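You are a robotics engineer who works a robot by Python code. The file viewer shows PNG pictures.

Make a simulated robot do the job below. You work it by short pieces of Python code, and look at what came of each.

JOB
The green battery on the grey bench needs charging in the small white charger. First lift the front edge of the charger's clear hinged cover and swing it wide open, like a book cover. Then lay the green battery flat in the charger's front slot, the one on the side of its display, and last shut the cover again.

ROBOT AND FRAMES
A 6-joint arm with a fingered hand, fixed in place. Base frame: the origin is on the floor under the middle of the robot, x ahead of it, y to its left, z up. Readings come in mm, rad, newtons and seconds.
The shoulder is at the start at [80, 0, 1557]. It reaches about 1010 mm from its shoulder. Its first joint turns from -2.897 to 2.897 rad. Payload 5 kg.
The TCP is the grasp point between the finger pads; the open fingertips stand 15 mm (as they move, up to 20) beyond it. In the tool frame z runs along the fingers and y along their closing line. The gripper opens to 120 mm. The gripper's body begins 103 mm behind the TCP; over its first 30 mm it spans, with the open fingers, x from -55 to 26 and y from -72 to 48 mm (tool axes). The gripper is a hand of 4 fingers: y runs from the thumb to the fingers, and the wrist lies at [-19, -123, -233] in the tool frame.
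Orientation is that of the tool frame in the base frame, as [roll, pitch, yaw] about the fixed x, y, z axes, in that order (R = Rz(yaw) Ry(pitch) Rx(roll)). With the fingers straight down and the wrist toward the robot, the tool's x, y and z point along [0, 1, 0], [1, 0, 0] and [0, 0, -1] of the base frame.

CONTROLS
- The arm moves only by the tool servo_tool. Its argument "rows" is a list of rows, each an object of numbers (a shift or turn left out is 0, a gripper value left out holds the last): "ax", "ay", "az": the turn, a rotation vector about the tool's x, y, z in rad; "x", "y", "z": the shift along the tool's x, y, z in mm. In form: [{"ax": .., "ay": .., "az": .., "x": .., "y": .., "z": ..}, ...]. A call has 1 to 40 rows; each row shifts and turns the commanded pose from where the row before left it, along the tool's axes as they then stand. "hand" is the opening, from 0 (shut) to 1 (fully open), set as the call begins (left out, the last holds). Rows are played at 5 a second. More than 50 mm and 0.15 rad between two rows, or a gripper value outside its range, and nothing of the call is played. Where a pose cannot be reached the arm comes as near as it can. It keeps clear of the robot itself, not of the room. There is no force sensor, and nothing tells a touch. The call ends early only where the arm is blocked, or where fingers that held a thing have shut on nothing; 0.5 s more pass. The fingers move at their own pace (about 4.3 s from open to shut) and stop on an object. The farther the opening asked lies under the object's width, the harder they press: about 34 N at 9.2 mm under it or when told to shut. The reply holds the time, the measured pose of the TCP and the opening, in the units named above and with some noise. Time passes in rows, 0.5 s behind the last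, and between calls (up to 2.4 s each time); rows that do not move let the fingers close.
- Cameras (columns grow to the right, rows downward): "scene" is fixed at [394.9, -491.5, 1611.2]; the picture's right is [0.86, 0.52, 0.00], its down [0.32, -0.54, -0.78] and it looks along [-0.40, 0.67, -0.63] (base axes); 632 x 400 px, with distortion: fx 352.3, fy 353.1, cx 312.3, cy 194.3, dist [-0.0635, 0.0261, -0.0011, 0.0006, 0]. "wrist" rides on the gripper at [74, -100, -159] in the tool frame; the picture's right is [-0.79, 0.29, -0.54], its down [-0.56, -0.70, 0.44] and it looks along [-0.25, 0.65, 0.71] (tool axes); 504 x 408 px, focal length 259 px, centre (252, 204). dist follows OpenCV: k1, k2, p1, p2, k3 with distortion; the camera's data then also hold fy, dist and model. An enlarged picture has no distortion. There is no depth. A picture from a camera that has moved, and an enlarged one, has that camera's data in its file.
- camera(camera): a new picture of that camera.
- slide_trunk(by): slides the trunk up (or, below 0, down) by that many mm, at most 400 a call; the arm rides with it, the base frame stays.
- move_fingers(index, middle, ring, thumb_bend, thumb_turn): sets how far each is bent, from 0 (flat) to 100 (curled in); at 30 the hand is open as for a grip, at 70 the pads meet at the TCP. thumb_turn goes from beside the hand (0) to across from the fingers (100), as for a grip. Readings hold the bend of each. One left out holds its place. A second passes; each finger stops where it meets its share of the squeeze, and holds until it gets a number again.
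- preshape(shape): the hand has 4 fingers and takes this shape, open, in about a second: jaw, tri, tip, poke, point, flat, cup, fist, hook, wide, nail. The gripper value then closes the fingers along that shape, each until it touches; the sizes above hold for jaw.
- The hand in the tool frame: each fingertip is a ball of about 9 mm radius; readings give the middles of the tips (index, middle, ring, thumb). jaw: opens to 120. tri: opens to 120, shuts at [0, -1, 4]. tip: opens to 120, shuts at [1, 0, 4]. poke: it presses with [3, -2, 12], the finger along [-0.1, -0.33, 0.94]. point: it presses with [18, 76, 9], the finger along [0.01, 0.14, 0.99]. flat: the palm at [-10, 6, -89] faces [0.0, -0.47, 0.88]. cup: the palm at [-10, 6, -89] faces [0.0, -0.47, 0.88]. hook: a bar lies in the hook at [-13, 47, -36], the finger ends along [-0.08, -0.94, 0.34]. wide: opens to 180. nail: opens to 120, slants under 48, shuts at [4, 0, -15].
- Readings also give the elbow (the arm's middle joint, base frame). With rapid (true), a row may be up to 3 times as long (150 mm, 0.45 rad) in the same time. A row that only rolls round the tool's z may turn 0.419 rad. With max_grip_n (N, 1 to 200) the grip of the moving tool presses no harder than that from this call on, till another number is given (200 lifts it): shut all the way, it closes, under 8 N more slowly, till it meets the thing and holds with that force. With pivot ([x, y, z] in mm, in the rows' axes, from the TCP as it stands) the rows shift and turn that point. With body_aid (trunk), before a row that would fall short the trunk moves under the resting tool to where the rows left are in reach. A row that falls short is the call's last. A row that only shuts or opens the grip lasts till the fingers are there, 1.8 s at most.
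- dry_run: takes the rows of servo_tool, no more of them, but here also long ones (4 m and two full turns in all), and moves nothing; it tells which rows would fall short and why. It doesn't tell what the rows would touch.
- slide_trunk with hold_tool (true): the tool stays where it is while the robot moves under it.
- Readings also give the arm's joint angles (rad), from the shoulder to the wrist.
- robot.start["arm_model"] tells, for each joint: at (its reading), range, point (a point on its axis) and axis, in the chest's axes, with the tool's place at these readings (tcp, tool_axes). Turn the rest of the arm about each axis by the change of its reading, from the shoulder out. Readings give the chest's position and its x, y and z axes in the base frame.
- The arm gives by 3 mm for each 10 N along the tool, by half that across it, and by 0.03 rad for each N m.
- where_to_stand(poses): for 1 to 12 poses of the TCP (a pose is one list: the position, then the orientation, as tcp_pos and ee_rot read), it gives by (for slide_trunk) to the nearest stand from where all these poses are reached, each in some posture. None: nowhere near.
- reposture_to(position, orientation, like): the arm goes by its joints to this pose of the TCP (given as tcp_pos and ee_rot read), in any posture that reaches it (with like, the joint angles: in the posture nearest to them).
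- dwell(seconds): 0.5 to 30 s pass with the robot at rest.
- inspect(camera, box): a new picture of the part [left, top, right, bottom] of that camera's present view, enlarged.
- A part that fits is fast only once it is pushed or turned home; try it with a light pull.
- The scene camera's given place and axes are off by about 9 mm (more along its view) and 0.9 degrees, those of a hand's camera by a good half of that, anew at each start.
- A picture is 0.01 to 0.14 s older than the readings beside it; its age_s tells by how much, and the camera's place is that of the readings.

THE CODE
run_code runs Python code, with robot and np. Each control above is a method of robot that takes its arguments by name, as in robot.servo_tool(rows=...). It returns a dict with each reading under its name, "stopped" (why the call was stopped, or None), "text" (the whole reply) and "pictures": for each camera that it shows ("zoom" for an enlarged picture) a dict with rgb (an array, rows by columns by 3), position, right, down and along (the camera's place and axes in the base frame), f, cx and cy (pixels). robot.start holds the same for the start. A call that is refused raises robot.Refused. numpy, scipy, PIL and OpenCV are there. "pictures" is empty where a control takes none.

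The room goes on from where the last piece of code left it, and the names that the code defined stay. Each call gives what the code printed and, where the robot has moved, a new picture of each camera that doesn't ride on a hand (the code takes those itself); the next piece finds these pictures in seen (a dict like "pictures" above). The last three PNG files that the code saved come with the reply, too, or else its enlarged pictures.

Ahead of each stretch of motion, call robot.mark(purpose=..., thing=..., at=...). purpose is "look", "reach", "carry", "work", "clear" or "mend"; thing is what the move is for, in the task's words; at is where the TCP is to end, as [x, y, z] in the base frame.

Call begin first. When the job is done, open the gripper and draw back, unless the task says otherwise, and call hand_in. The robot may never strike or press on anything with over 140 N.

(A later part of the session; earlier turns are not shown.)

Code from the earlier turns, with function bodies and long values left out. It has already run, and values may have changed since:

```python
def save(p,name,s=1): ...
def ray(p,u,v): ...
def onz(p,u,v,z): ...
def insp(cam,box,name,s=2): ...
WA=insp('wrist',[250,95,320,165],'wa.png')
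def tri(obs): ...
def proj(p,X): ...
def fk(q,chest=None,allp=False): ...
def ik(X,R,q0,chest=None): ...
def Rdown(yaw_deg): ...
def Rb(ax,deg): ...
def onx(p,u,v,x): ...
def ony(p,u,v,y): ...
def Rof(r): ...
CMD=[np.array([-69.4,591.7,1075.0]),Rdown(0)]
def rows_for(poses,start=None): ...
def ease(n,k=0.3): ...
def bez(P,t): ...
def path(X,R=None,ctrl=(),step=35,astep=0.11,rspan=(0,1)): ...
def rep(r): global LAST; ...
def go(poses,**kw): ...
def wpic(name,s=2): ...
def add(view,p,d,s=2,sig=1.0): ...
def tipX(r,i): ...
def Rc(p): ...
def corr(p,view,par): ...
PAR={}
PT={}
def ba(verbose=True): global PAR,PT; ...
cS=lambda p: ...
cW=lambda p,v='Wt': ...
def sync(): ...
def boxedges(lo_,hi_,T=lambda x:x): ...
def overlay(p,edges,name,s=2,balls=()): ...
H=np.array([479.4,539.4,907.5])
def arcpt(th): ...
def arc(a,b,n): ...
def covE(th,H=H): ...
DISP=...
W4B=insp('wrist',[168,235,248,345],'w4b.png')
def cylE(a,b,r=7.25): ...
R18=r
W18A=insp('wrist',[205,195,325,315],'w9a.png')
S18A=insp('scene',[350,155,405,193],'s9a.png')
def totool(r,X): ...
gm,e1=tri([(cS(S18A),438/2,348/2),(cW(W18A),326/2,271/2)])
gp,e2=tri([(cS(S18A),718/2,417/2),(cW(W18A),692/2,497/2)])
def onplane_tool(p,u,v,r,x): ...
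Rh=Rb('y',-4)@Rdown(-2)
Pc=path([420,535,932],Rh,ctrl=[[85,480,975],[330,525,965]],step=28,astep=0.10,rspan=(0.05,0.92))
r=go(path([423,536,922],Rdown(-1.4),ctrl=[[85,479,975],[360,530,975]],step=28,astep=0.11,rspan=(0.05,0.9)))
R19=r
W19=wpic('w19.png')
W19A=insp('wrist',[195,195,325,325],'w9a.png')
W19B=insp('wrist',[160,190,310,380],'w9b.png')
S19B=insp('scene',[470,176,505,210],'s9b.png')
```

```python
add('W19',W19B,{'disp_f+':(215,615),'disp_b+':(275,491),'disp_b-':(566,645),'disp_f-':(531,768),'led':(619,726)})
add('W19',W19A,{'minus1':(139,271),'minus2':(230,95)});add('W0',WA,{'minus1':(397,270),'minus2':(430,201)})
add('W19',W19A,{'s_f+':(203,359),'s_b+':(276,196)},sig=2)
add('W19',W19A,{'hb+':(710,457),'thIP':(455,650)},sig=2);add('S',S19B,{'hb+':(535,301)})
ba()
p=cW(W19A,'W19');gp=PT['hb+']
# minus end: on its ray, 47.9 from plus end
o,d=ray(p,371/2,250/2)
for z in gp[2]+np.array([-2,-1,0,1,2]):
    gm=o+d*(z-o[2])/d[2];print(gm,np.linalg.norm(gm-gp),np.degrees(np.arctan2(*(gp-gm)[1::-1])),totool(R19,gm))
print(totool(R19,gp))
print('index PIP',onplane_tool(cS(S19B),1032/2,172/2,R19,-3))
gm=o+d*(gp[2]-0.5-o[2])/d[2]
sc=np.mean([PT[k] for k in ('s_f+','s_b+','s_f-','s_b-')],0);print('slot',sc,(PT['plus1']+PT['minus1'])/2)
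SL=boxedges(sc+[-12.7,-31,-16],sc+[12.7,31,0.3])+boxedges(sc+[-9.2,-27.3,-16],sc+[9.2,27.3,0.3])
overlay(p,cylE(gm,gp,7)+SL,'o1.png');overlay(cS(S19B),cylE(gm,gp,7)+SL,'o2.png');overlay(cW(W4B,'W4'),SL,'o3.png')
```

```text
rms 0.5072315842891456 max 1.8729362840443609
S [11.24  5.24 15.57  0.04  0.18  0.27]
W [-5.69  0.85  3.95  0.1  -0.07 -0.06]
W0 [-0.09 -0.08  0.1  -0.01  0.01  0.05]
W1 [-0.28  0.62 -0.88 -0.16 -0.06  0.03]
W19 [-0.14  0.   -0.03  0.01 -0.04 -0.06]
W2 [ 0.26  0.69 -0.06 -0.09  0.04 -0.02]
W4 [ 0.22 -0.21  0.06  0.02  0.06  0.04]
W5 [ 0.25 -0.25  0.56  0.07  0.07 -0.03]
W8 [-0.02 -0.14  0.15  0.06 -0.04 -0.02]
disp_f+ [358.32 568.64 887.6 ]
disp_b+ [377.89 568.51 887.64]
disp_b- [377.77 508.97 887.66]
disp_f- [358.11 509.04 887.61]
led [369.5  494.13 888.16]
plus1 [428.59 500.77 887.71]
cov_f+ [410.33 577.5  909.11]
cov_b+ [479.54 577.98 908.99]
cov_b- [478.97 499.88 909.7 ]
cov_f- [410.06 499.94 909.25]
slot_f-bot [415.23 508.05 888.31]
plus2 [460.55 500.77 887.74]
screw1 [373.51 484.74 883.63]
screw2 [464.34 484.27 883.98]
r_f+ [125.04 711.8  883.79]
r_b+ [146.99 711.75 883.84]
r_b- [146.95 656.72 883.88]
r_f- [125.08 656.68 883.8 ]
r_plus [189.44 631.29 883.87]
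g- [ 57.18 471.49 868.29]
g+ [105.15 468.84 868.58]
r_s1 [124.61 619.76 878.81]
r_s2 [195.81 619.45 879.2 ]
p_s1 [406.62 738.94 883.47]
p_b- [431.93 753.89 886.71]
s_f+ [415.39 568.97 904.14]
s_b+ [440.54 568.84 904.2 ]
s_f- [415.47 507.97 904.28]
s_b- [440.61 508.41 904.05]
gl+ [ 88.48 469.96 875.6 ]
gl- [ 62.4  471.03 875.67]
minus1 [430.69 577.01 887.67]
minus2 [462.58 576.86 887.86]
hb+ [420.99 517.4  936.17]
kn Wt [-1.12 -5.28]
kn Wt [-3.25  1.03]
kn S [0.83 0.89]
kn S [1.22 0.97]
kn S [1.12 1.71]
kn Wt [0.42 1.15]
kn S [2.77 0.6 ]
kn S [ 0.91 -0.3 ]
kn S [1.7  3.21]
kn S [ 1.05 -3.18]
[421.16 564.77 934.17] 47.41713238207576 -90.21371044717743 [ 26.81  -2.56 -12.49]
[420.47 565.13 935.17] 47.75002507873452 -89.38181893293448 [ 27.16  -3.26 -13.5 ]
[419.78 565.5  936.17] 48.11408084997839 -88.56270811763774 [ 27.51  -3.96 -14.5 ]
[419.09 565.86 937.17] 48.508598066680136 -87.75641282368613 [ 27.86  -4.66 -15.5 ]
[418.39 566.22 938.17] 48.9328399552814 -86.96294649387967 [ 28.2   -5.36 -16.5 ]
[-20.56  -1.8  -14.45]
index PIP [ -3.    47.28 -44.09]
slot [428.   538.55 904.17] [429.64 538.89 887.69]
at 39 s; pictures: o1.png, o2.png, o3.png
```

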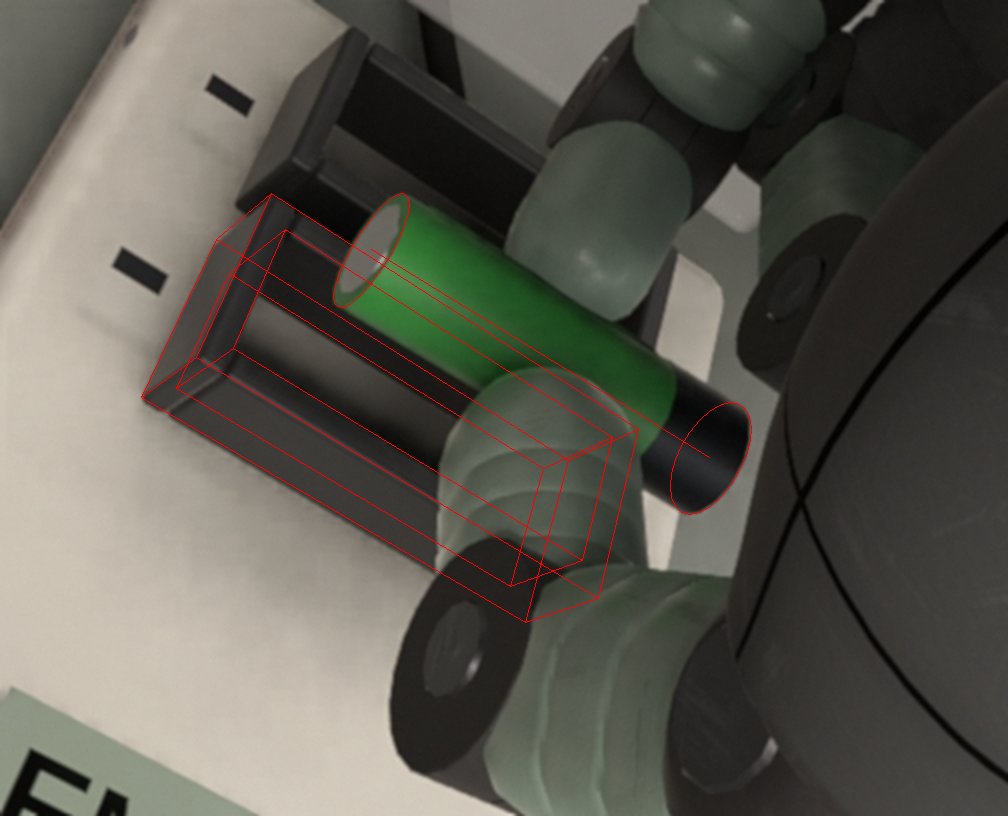

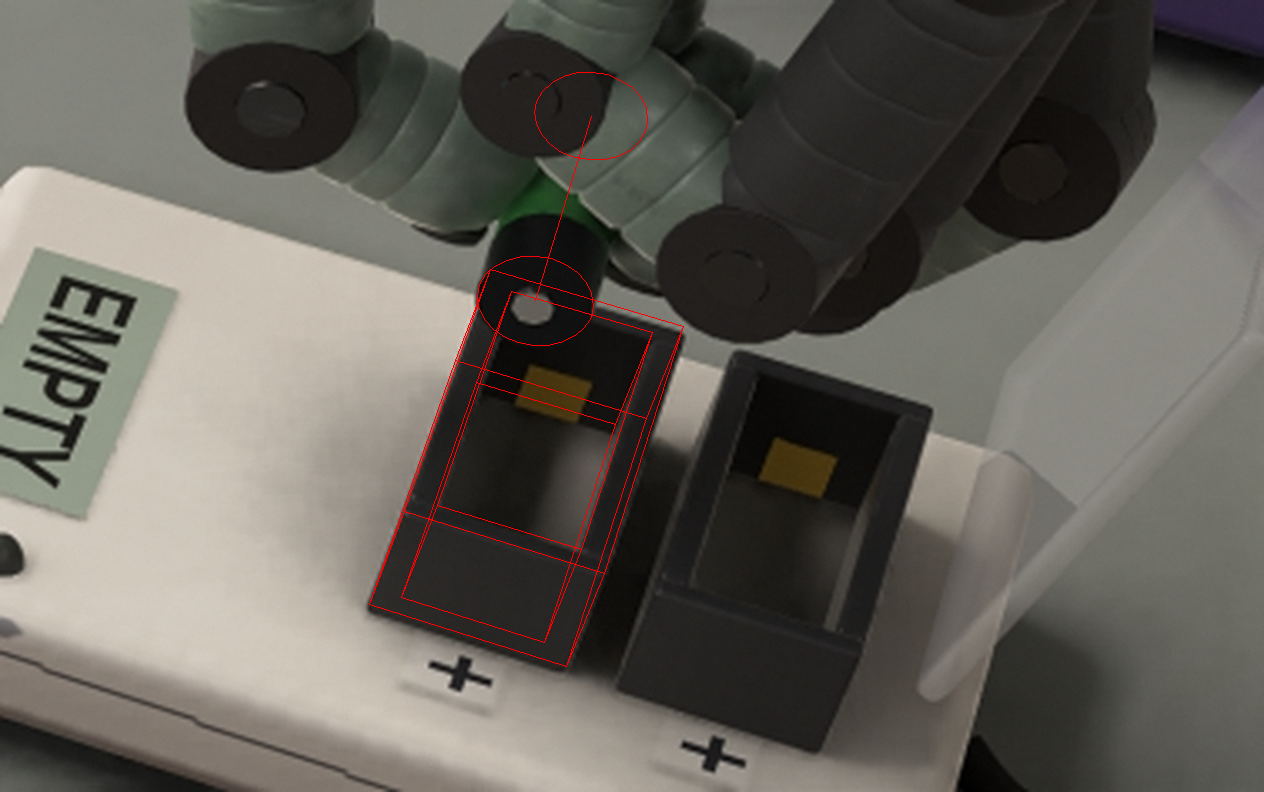

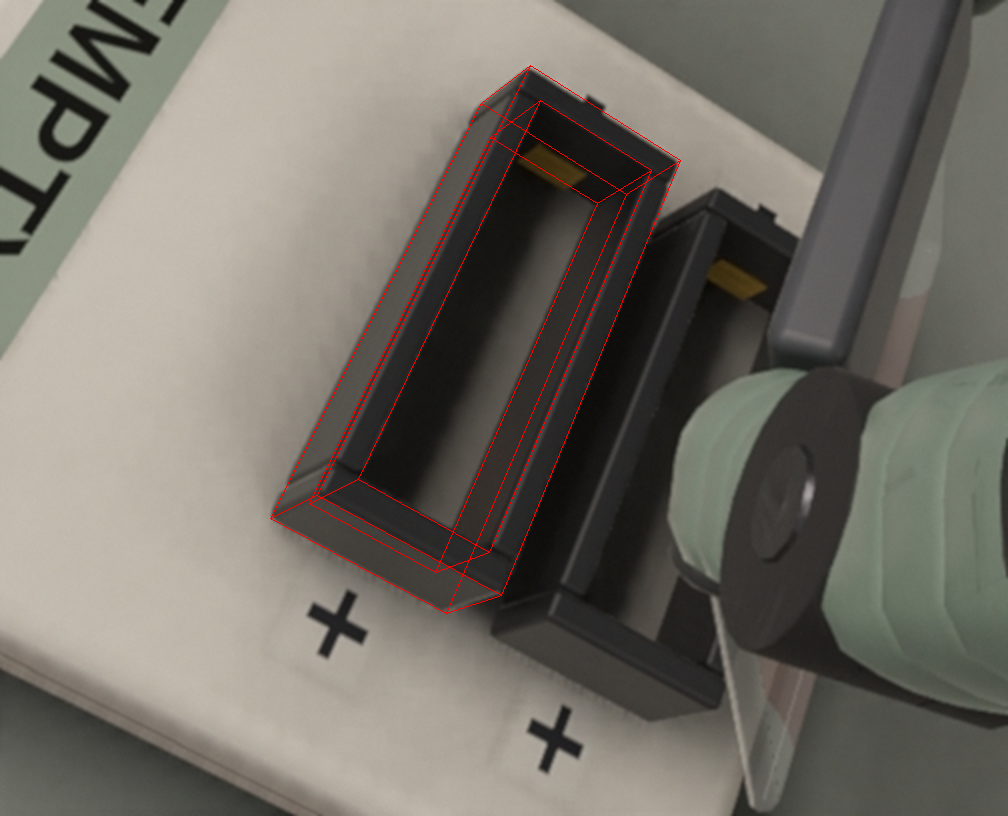

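```python
bc=(gm+gp)/2;print(bc)
CMD[0]=np.array(R19['tcp_pos']);CMD[1]=Rof(R19)
dR=Rb('y',-8)@Rb('z',-0.7)
bt=np.array([428.0,539.2,917.5])
Xn=bt+dR@(CMD[0]-bc);print(Xn)
robot.mark(purpose='carry',thing="green battery",at=[float(v) for v in Xn])
r=go(path(Xn,dR@CMD[1],step=6,astep=0.04,rspan=(0,0.85)));R20=r
W20A=insp('wrist',[195,195,325,325],'w9a.png')
W20B=insp('wrist',[160,190,330,380],'w9b.png')
S20B=insp('scene',[470,178,507,212],'s9b.png')
```

```text
[420.55 541.36 935.92]
[432.56 535.71 903.78]
t 41.1 stop None tcp [432.6, 534.3, 904.3] err [ 0.04 -1.41  0.52] rot err deg [ 0.37 -0.04 -0.17] 
 w 7.7 [74.0, 99.0, 100.0, 48.0, 100.0] [[5.4, 11.9, -14.8], [-11.5, -4.3, -66.5], [-33.3, -6.4, -76.3], [3.1, -16.8, -16.1]] 
 q [-1.206, 0.496, 0.0, 0.894, -0.798, -1.203, 1.473] [0.4, -0.3, 1556.1]
w9a.png (408, 504, 3) 813.1 226.9 28.2
w9b.png (408, 504, 3) 556.4 267.0 30.1
s9b.png (396, 632, 3) 4037.9 -1732.8 188.3
at 41 s; pictures: scene, w9a.png, w9b.png, s9b.png
```

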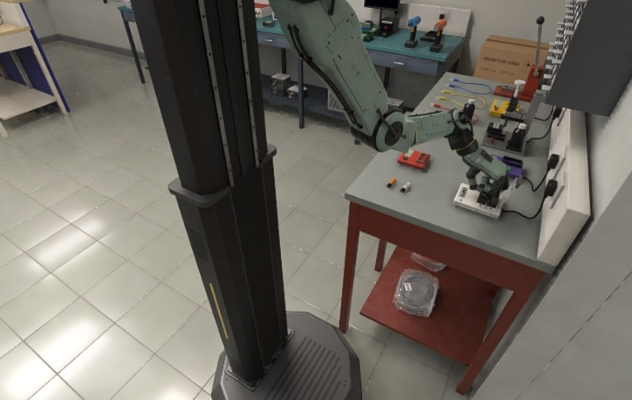

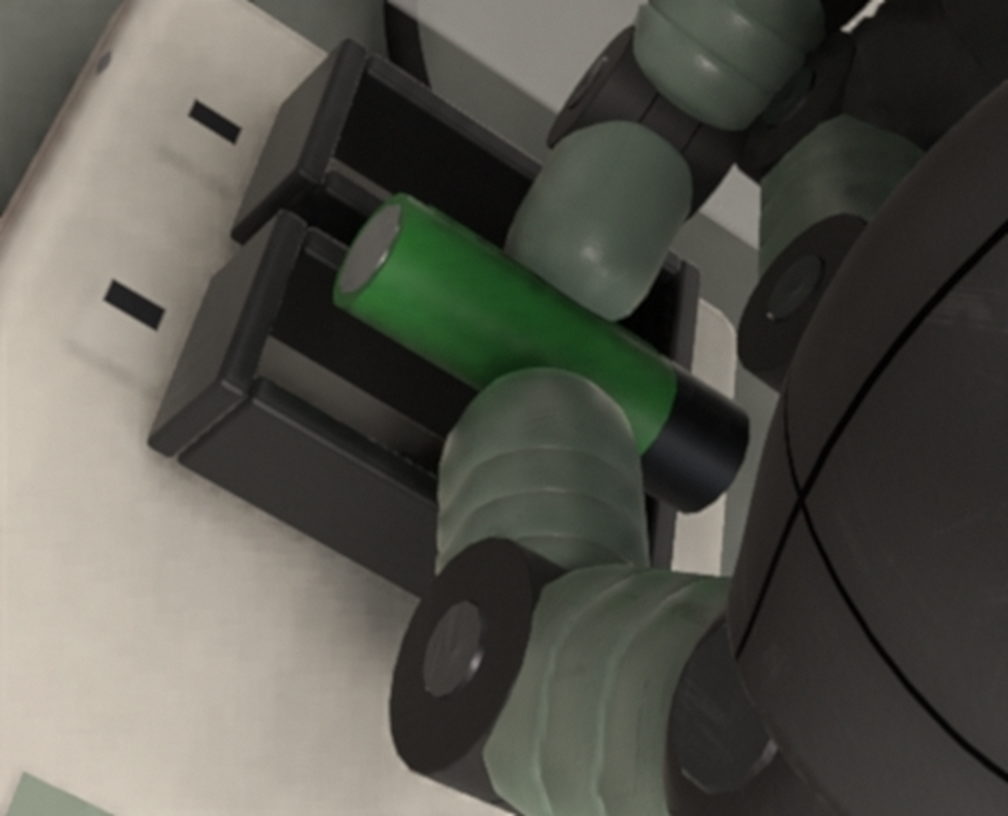

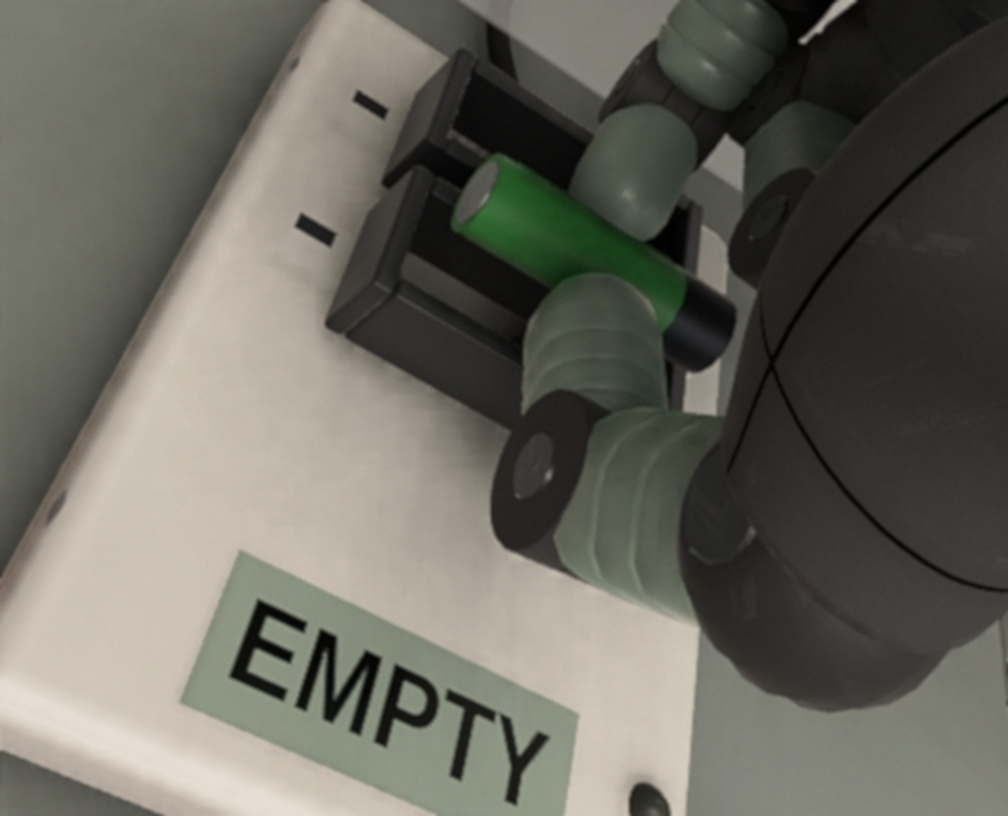

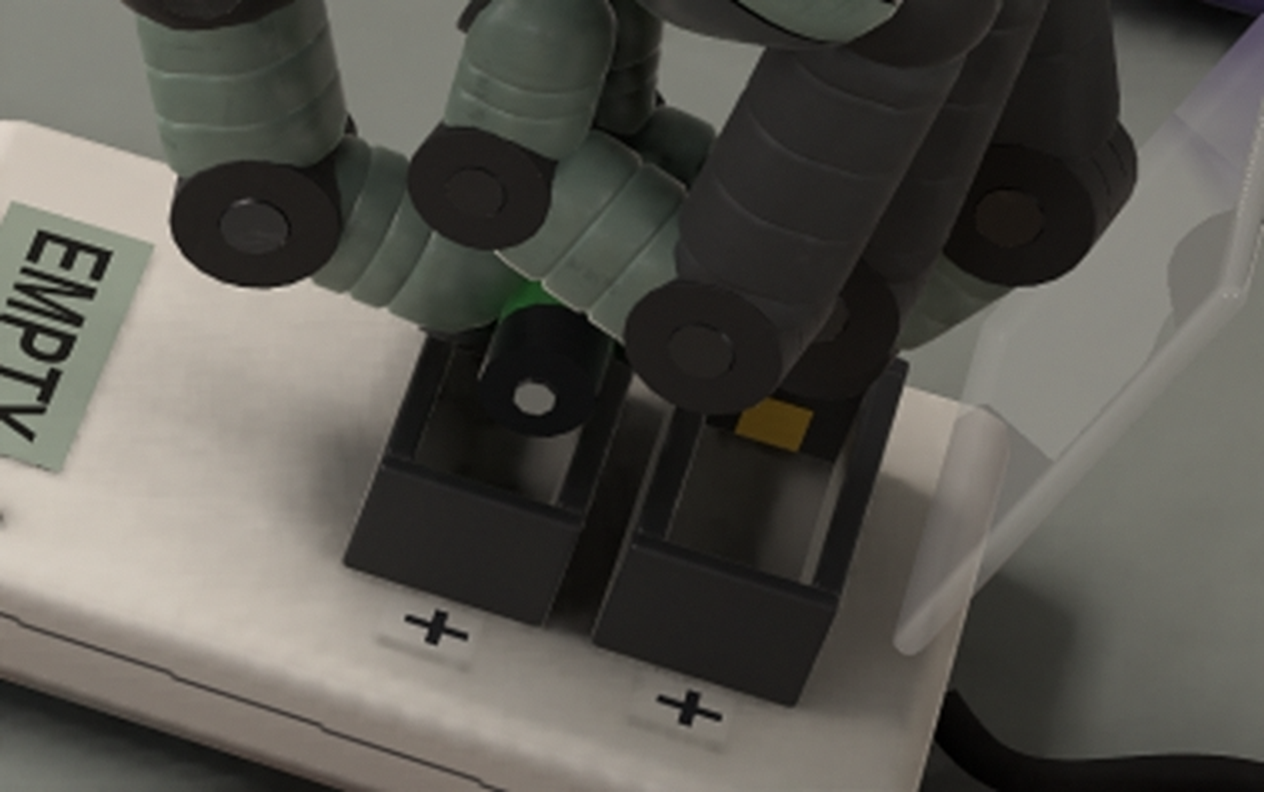

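```python
add('W20',W20B,{'disp_f+':(180,701),'disp_b+':(240,550),'disp_b-':(579,715)})
add('W20',W20A,{'minus1':(134,305),'minus2':(215,122)})
add('W20',W20A,{'s_f+':(221,381),'s_b+':(283,209),'hb2+':(710,457)},sig=2);add('S',S20B,{'hb2+':(537,393)})
ba(False)
p=cW(W20A,'W20');gp=PT['hb2+'];print(PAR['W20'])
o,d=ray(p,371/2,250/2);gm=o+d*(gp[2]-0.3-o[2])/d[2]
sc=np.mean([PT[k] for k in ('s_f+','s_b+','s_f-','s_b-')],0)
print('gp',gp,'gm',gm,'mid',(gp+gm)/2,np.linalg.norm(gp-gm),'slot',sc,(PT['plus1']+PT['minus1'])/2)
print('nub',onz(cS(S20B),534/2,398/2,gp[2]))
print('thumb nail bottom',ony(cS(S20B),462/2,347/2,538), tipX(R20,0),tipX(R20,3))
SL=boxedges(sc+[-12.7,-31,-16],sc+[12.7,31,0.3])+boxedges(sc+[-9.2,-27,-16],sc+[9.2,27,0.3])
dn=np.array([0,0,sc[2]-gp[2]])
overlay(p,cylE(gm,gp,7)+SL,'o1.png');overlay(cS(S20B),cylE(gm,gp,7)+cylE(gm+dn,gp+dn,7),'o2.png')
```

```text
[ 0.61 -0.02 -0.14  0.03  0.04 -0.06]
gp [430.13 515.   917.79] gm [430.03 562.9  917.49] mid [430.08 538.95 917.64] 47.90157316063755 slot [428.14 538.92 903.79] [429.73 539.2  887.3 ]
nub [429.98 513.68 917.79]
thumb nail bottom [420.04 538.   905.71] [442.48 539.2  920.67] [413.82 537.92 917.92]
at 41 s; pictures: o1.png, o2.png
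```

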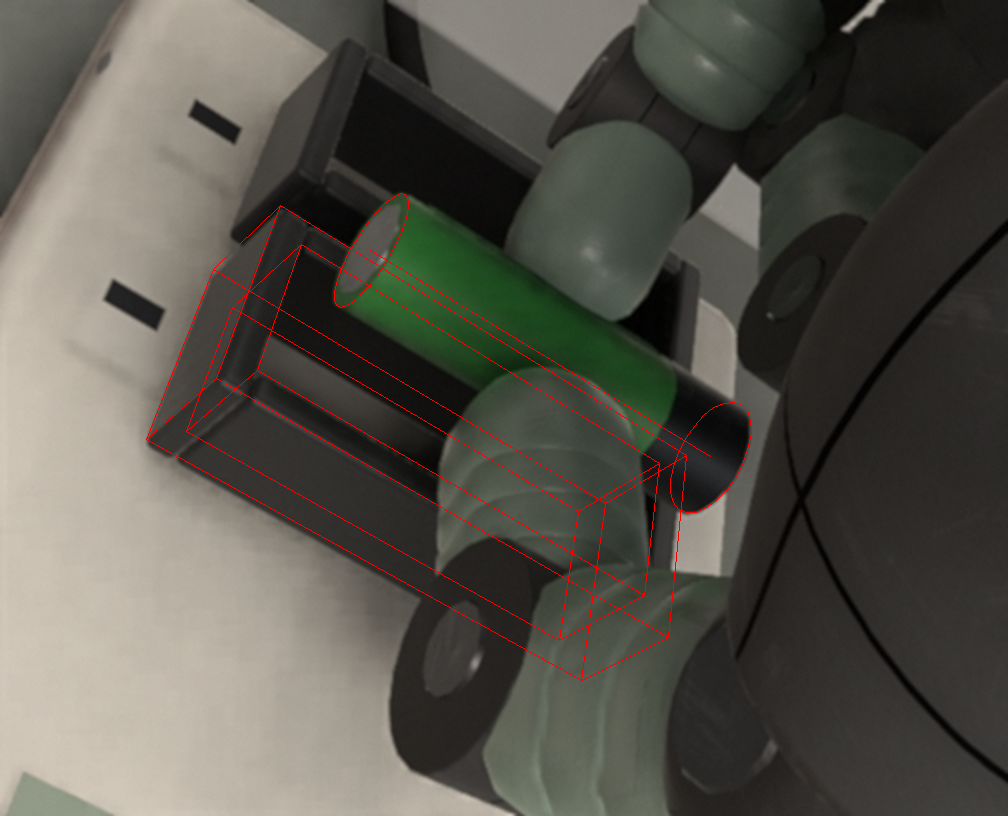

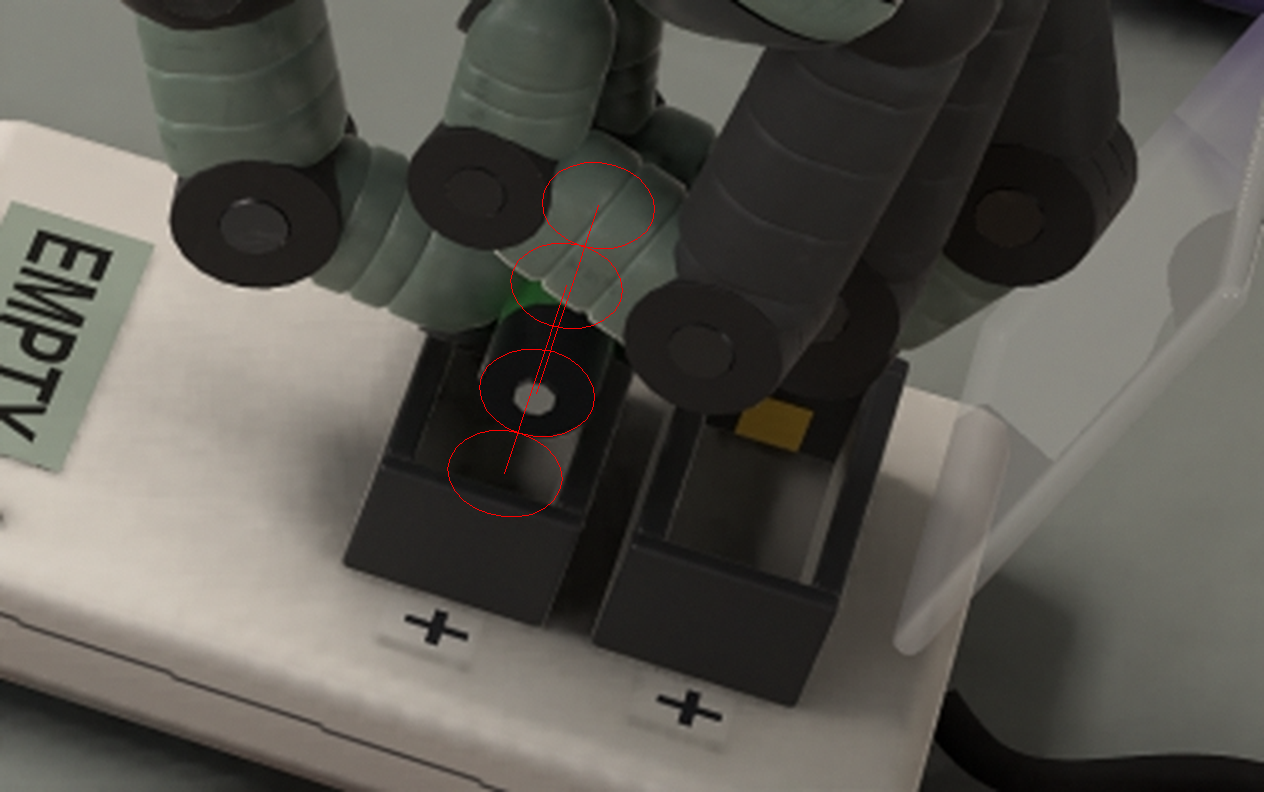

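```python
X=CMD[0]+[-2.3,0.5,-2.0]
robot.mark(purpose='carry',thing="green battery",at=[float(v) for v in X])
r=go([((X+CMD[0])/2,CMD[1]),(X,CMD[1])]);R21=r
S21B=insp('scene',[470,178,507,212],'s9a.png')
def nubxy(p,u,v):
    g=p['rgb'].astype(float).mean(2);sub=g[v-14:v+15,u-14:u+15];m=sub>(sub.max()+np.median(sub))/2;ys,xs=np.nonzero(m);return xs.mean()+u-14+.5,ys.mean()+v-14+.5
n0=nubxy(S20B,267,199);n1=nubxy(S21B,256,201);N=onz(cS(S21B),*n1,gp[2]-2);print(n0,n1,onz(cS(S20B),*n0,gp[2]),N)
if abs(N[0]-428)<1.3 and abs(N[1]-514.2)<1.6:
    robot.mark(purpose='clear',thing="green battery",at=[float(v) for v in X])
    r=go([(X,CMD[1])],hand=0.17);R22=r
W22A=insp('wrist',[195,195,325,325],'w9a.png')
S22B=insp('scene',[462,178,507,212],'s9b.png')
```

```text
t 41.9 stop None tcp [431.9, 534.6, 901.2] err [ 1.64 -1.61 -0.58] rot err deg [ 0.26  0.02 -0.17] 
 w 7.7 [74.0, 99.0, 100.0, 48.0, 100.0] [[5.4, 11.9, -14.8], [-11.5, -4.3, -66.5], [-33.3, -6.4, -76.3], [3.1, -16.8, -16.1]] 
 q [-1.21, 0.496, 0.0, 0.885, -0.799, -1.201, 1.482] [0.3, -0.1, 1556.1]
s9a.png (396, 632, 3) 4037.9 -1732.8 188.3
(np.float64(267.0725806451613), np.float64(199.33870967741936)) (np.float64(253.9485596707819), np.float64(205.22427983539094)) [430.02 513.54 917.79] [427.54 512.04 915.79]
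w9a.png (408, 504, 3) 813.1 226.9 28.2
s9b.png (396, 632, 3) 4037.9 -1685.7 188.3
at 42 s; pictures: scene, s9a.png, w9a.png, s9b.png
```

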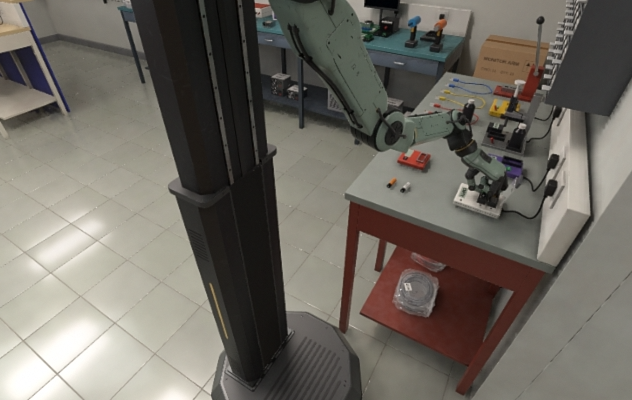

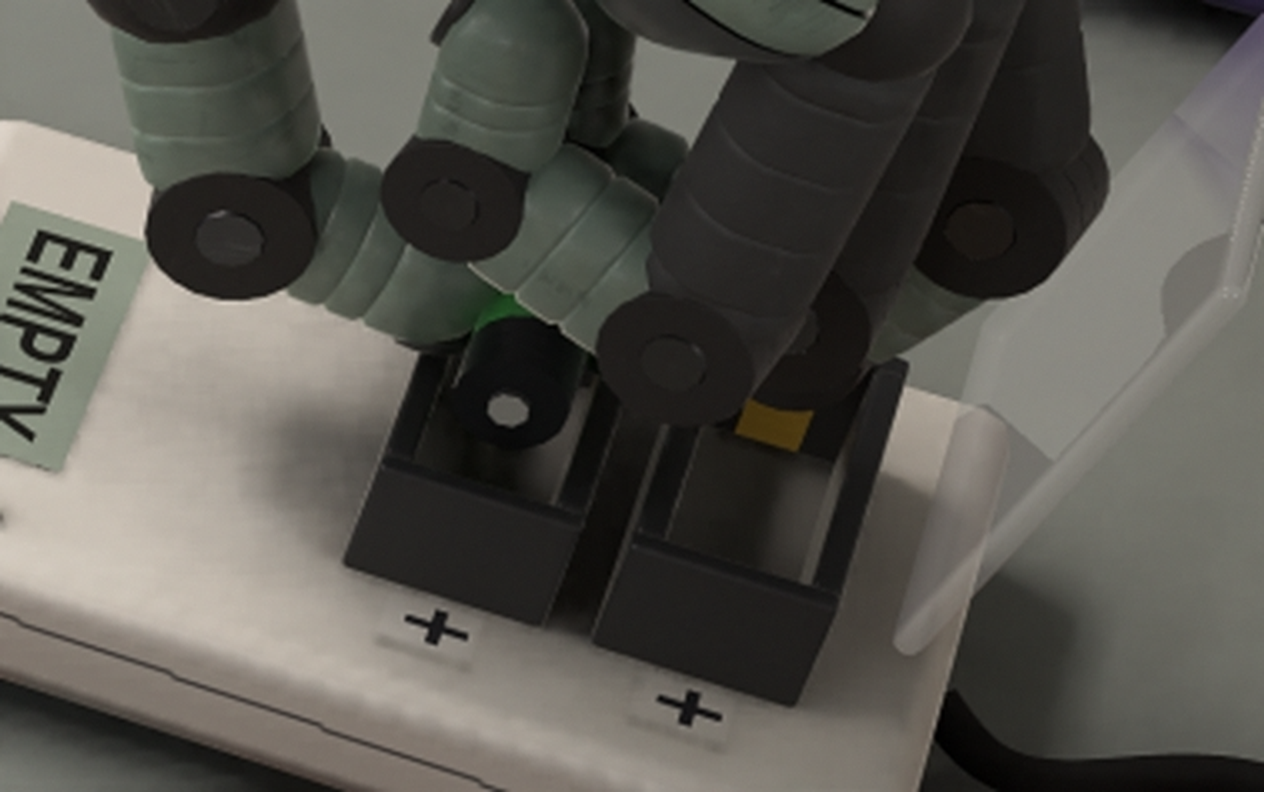

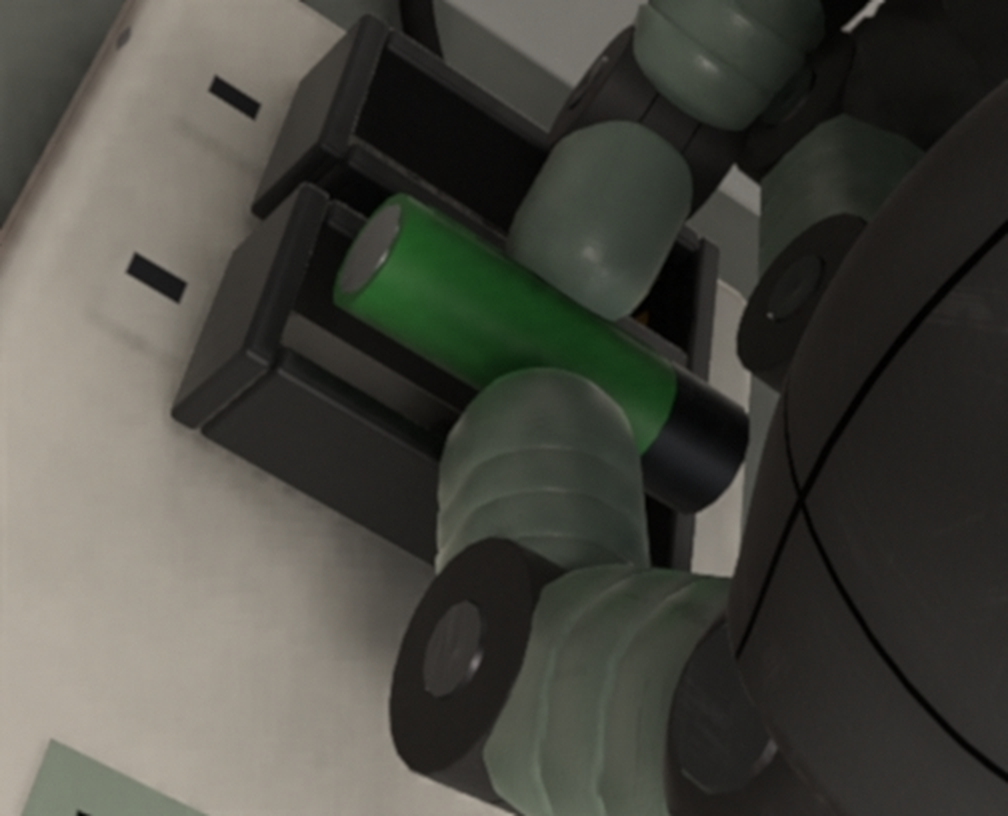

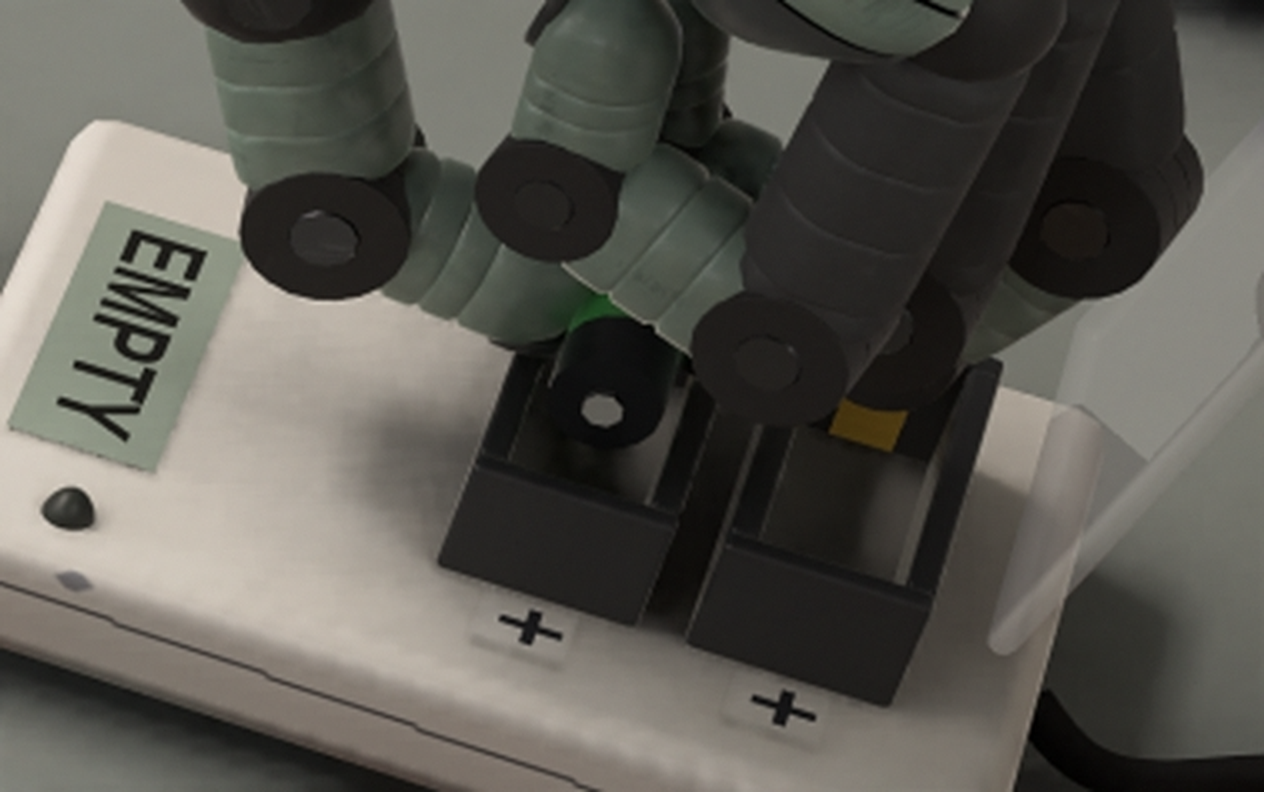

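```python
add('W22',W22A,{'minus1':(156,278),'minus2':(235,97),'disp_b+':(52,738)})
add('W22',W22A,{'s_f+':(244,351),'s_b+':(305,182),'hb3+':(710,457)},sig=2);add('S',S21B,{'hb3+':(511,405)})
ba(False)
p=cW(W22A,'W22');gp=PT['hb3+'];print(PAR['W22'])
o,d=ray(p,371/2,250/2);gm=o+d*(gp[2]-0.3-o[2])/d[2]
sc=np.mean([PT[k] for k in ('s_f+','s_b+','s_f-','s_b-')],0)
print('gp',gp,'gm',gm,'mid',(gp+gm)/2,np.linalg.norm(gp-gm),'slot',sc,(PT['plus1']+PT['minus1'])/2)
print('nub',onz(cS(S21B),*n1,gp[2]))
print('inner -y edge',onz(cS(S21B),485/2,482/2,sc[2]),'inner +y edge',onz(p,303/2,280/2,sc[2]))
```

```text
[ 0.04  0.08 -0.06 -0.   -0.01 -0.02]
gp [427.74 515.24 914.54] gm [427.56 563.22 914.24] mid [427.65 539.23 914.39] 47.98032099452259 slot [428.18 538.95 903.77] [429.75 539.21 887.3 ]
nub [427.62 513.85 914.54]
inner -y edge [428.18 511.85 903.77] inner +y edge [427.97 565.73 903.77]
at 42 s; pictures: none, as the robot has not moved
```

```python
robot.mark(purpose='clear',thing="green battery",at=[float(v) for v in CMD[0]])
r=go([(CMD[0],CMD[1])],hand=0.17);R23=r
W23A=insp('wrist',[175,195,325,365],'w9a.png')
S23B=insp('scene',[462,178,507,212],'s9b.png')
```

```text
t 43.3 stop None tcp [431.9, 534.8, 901.6] err [ 1.64 -1.41 -0.18] rot err deg [ 0.26  0.02 -0.17] 
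 w 19.9 [72.0, 93.0, 96.0, 48.0, 100.0] [[4.3, 20.6, -14.0], [-11.0, -4.8, -57.2], [-32.9, -9.3, -66.0], [2.0, -21.0, -16.0]] 
 q [-1.21, 0.497, 0.0, 0.885, -0.799, -1.201, 1.48] [0.3, -0.2, 1556.1]
w9a.png (408, 504, 3) 621.8 256.8 21.6
s9b.png (396, 632, 3) 4037.9 -1685.7 188.3
at 43 s; pictures: scene, w9a.png, s9b.png
```

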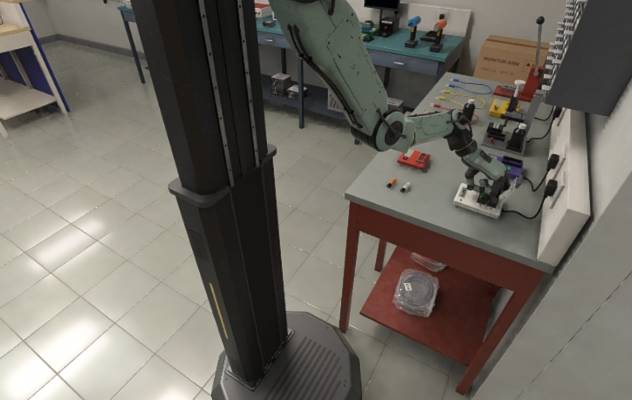

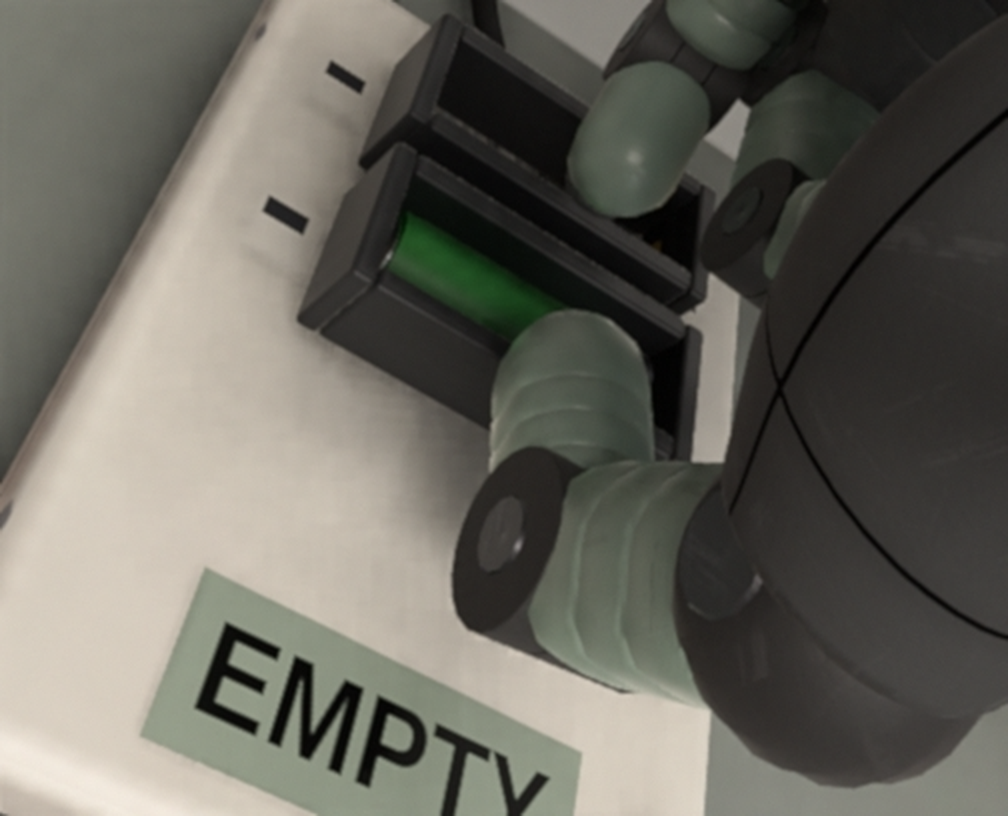

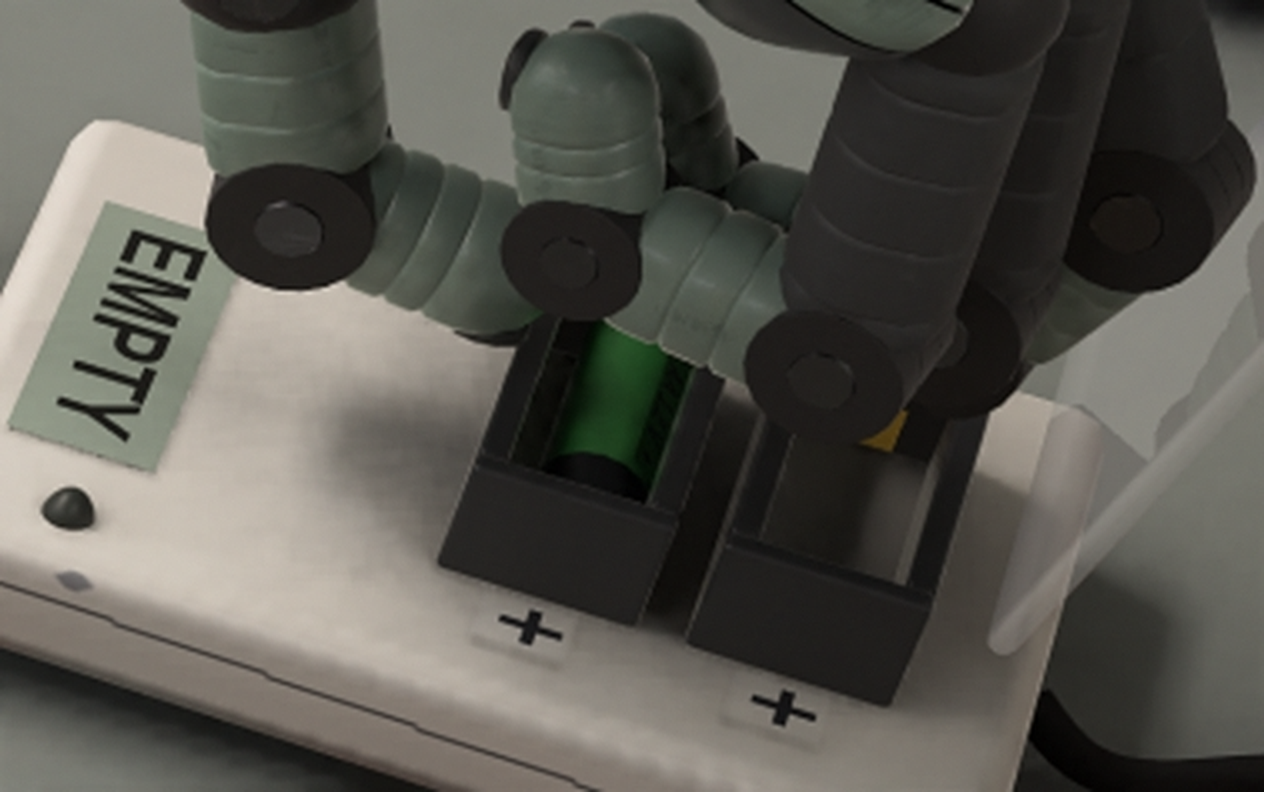

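```python
CMD[0]=np.array([431,534.8,901.6]);CMD[1]=Rof(R23)
Pd=path([503,538.5,1022],Rdown(90),ctrl=[[412,535,960],[400,537,1045]],step=30,astep=0.125,rspan=(0.1,1))
print(len(Pd),robot.dry_run(rows=rows_for(Pd))['text'])
# clearance of knuckles / tips to the open cover
balls=[([5,52,-45],13),([-11,38,-32],13),([-34,38,-33],15),([4,21,-14],11),([2,-21,-16],12),([-34,5,-42],15),([-45,45,-90],18)]
Rc_=Rb('y',106)
def dcov(X):
    l=Rc_.T@(X-H)+H;return np.linalg.norm(l-np.clip(l,[388,500,906],[479.5,578.5,915]))
cl=[round(min(dcov(X+R@np.array(b_))-r_ for b_,r_ in balls),1) for X,R in [tuple(CMD)]+Pd];print(cl)
if min(cl[1:])>=cl[0] and min(cl[4:])>8:
    robot.mark(purpose='reach',thing="front edge of the charger's cover",at=[505.8,538.8,989])
    r=go(Pd);r=robot.preshape(shape='tip');rep(r);R24=r
    W24A=insp('wrist',[90,200,330,400],'w9a.png')
    S24A=insp('scene',[455,160,530,222],'s9a.png')
    overlay(cW(W24A),covE(106)+DISP,'o1.png')
```

```text
20 every row is in reach
fingertips at the last pose, as now bent (base frame): [[499.0, 560.0, 1036.0], [514.0, 535.0, 1079.0], [536.0, 531.0, 1088.0], [501.0, 519.0, 1038.0]]
[np.float64(1.1), np.float64(2.0), np.float64(4.2), np.float64(7.5), np.float64(11.8), np.float64(17.0), np.float64(22.4), np.float64(24.4), np.float64(26.1), np.float64(28.7), np.float64(33.6), np.float64(39.1), np.float64(43.9), np.float64(47.2), np.float64(47.5), np.float64(41.8), np.float64(37.1), np.float64(33.6), np.float64(31.3), np.float64(30.0), np.float64(29.4)]
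t 47.6 stop None tcp [502.0, 541.0, 1021.9] err [-1.   2.5 -0.1] rot err deg [-0.26 -0.06 -0.15] 
 w 20.5 [72.0, 93.0, 95.0, 48.0, 100.0] [[4.3, 20.6, -14.0], [-11.5, -5.5, -55.9], [-33.0, -7.6, -66.0], [2.0, -21.0, -16.0]] 
 q [-0.757, 0.614, 0.0, 1.096, 0.469, -1.269, -0.848] [0.5, -0.3, 1556.1]
t 48.5 stop None tcp [501.7, 541.2, 1022.2] err [-1.3  2.7  0.2] rot err deg [-0.15 -0.06 -0.26] 
 w 113.3 [31.0, 93.0, 95.0, 19.0, 98.0] [[-0.7, 66.6, 4.0], [-10.7, -5.4, -54.7], [-33.0, -7.6, -66.0], [1.8, -68.5, 3.0]] 
 q [-0.759, 0.614, 0.0, 1.098, 0.469, -1.269, -0.846] [0.3, -0.2, 1556.1]
w9a.png (408, 504, 3) 528.5 337.7 8.2
s9a.png (396, 632, 3) 2206.0 -830.7 217.7
at 49 s; pictures: scene, w9a.png, s9a.png, o1.png
```

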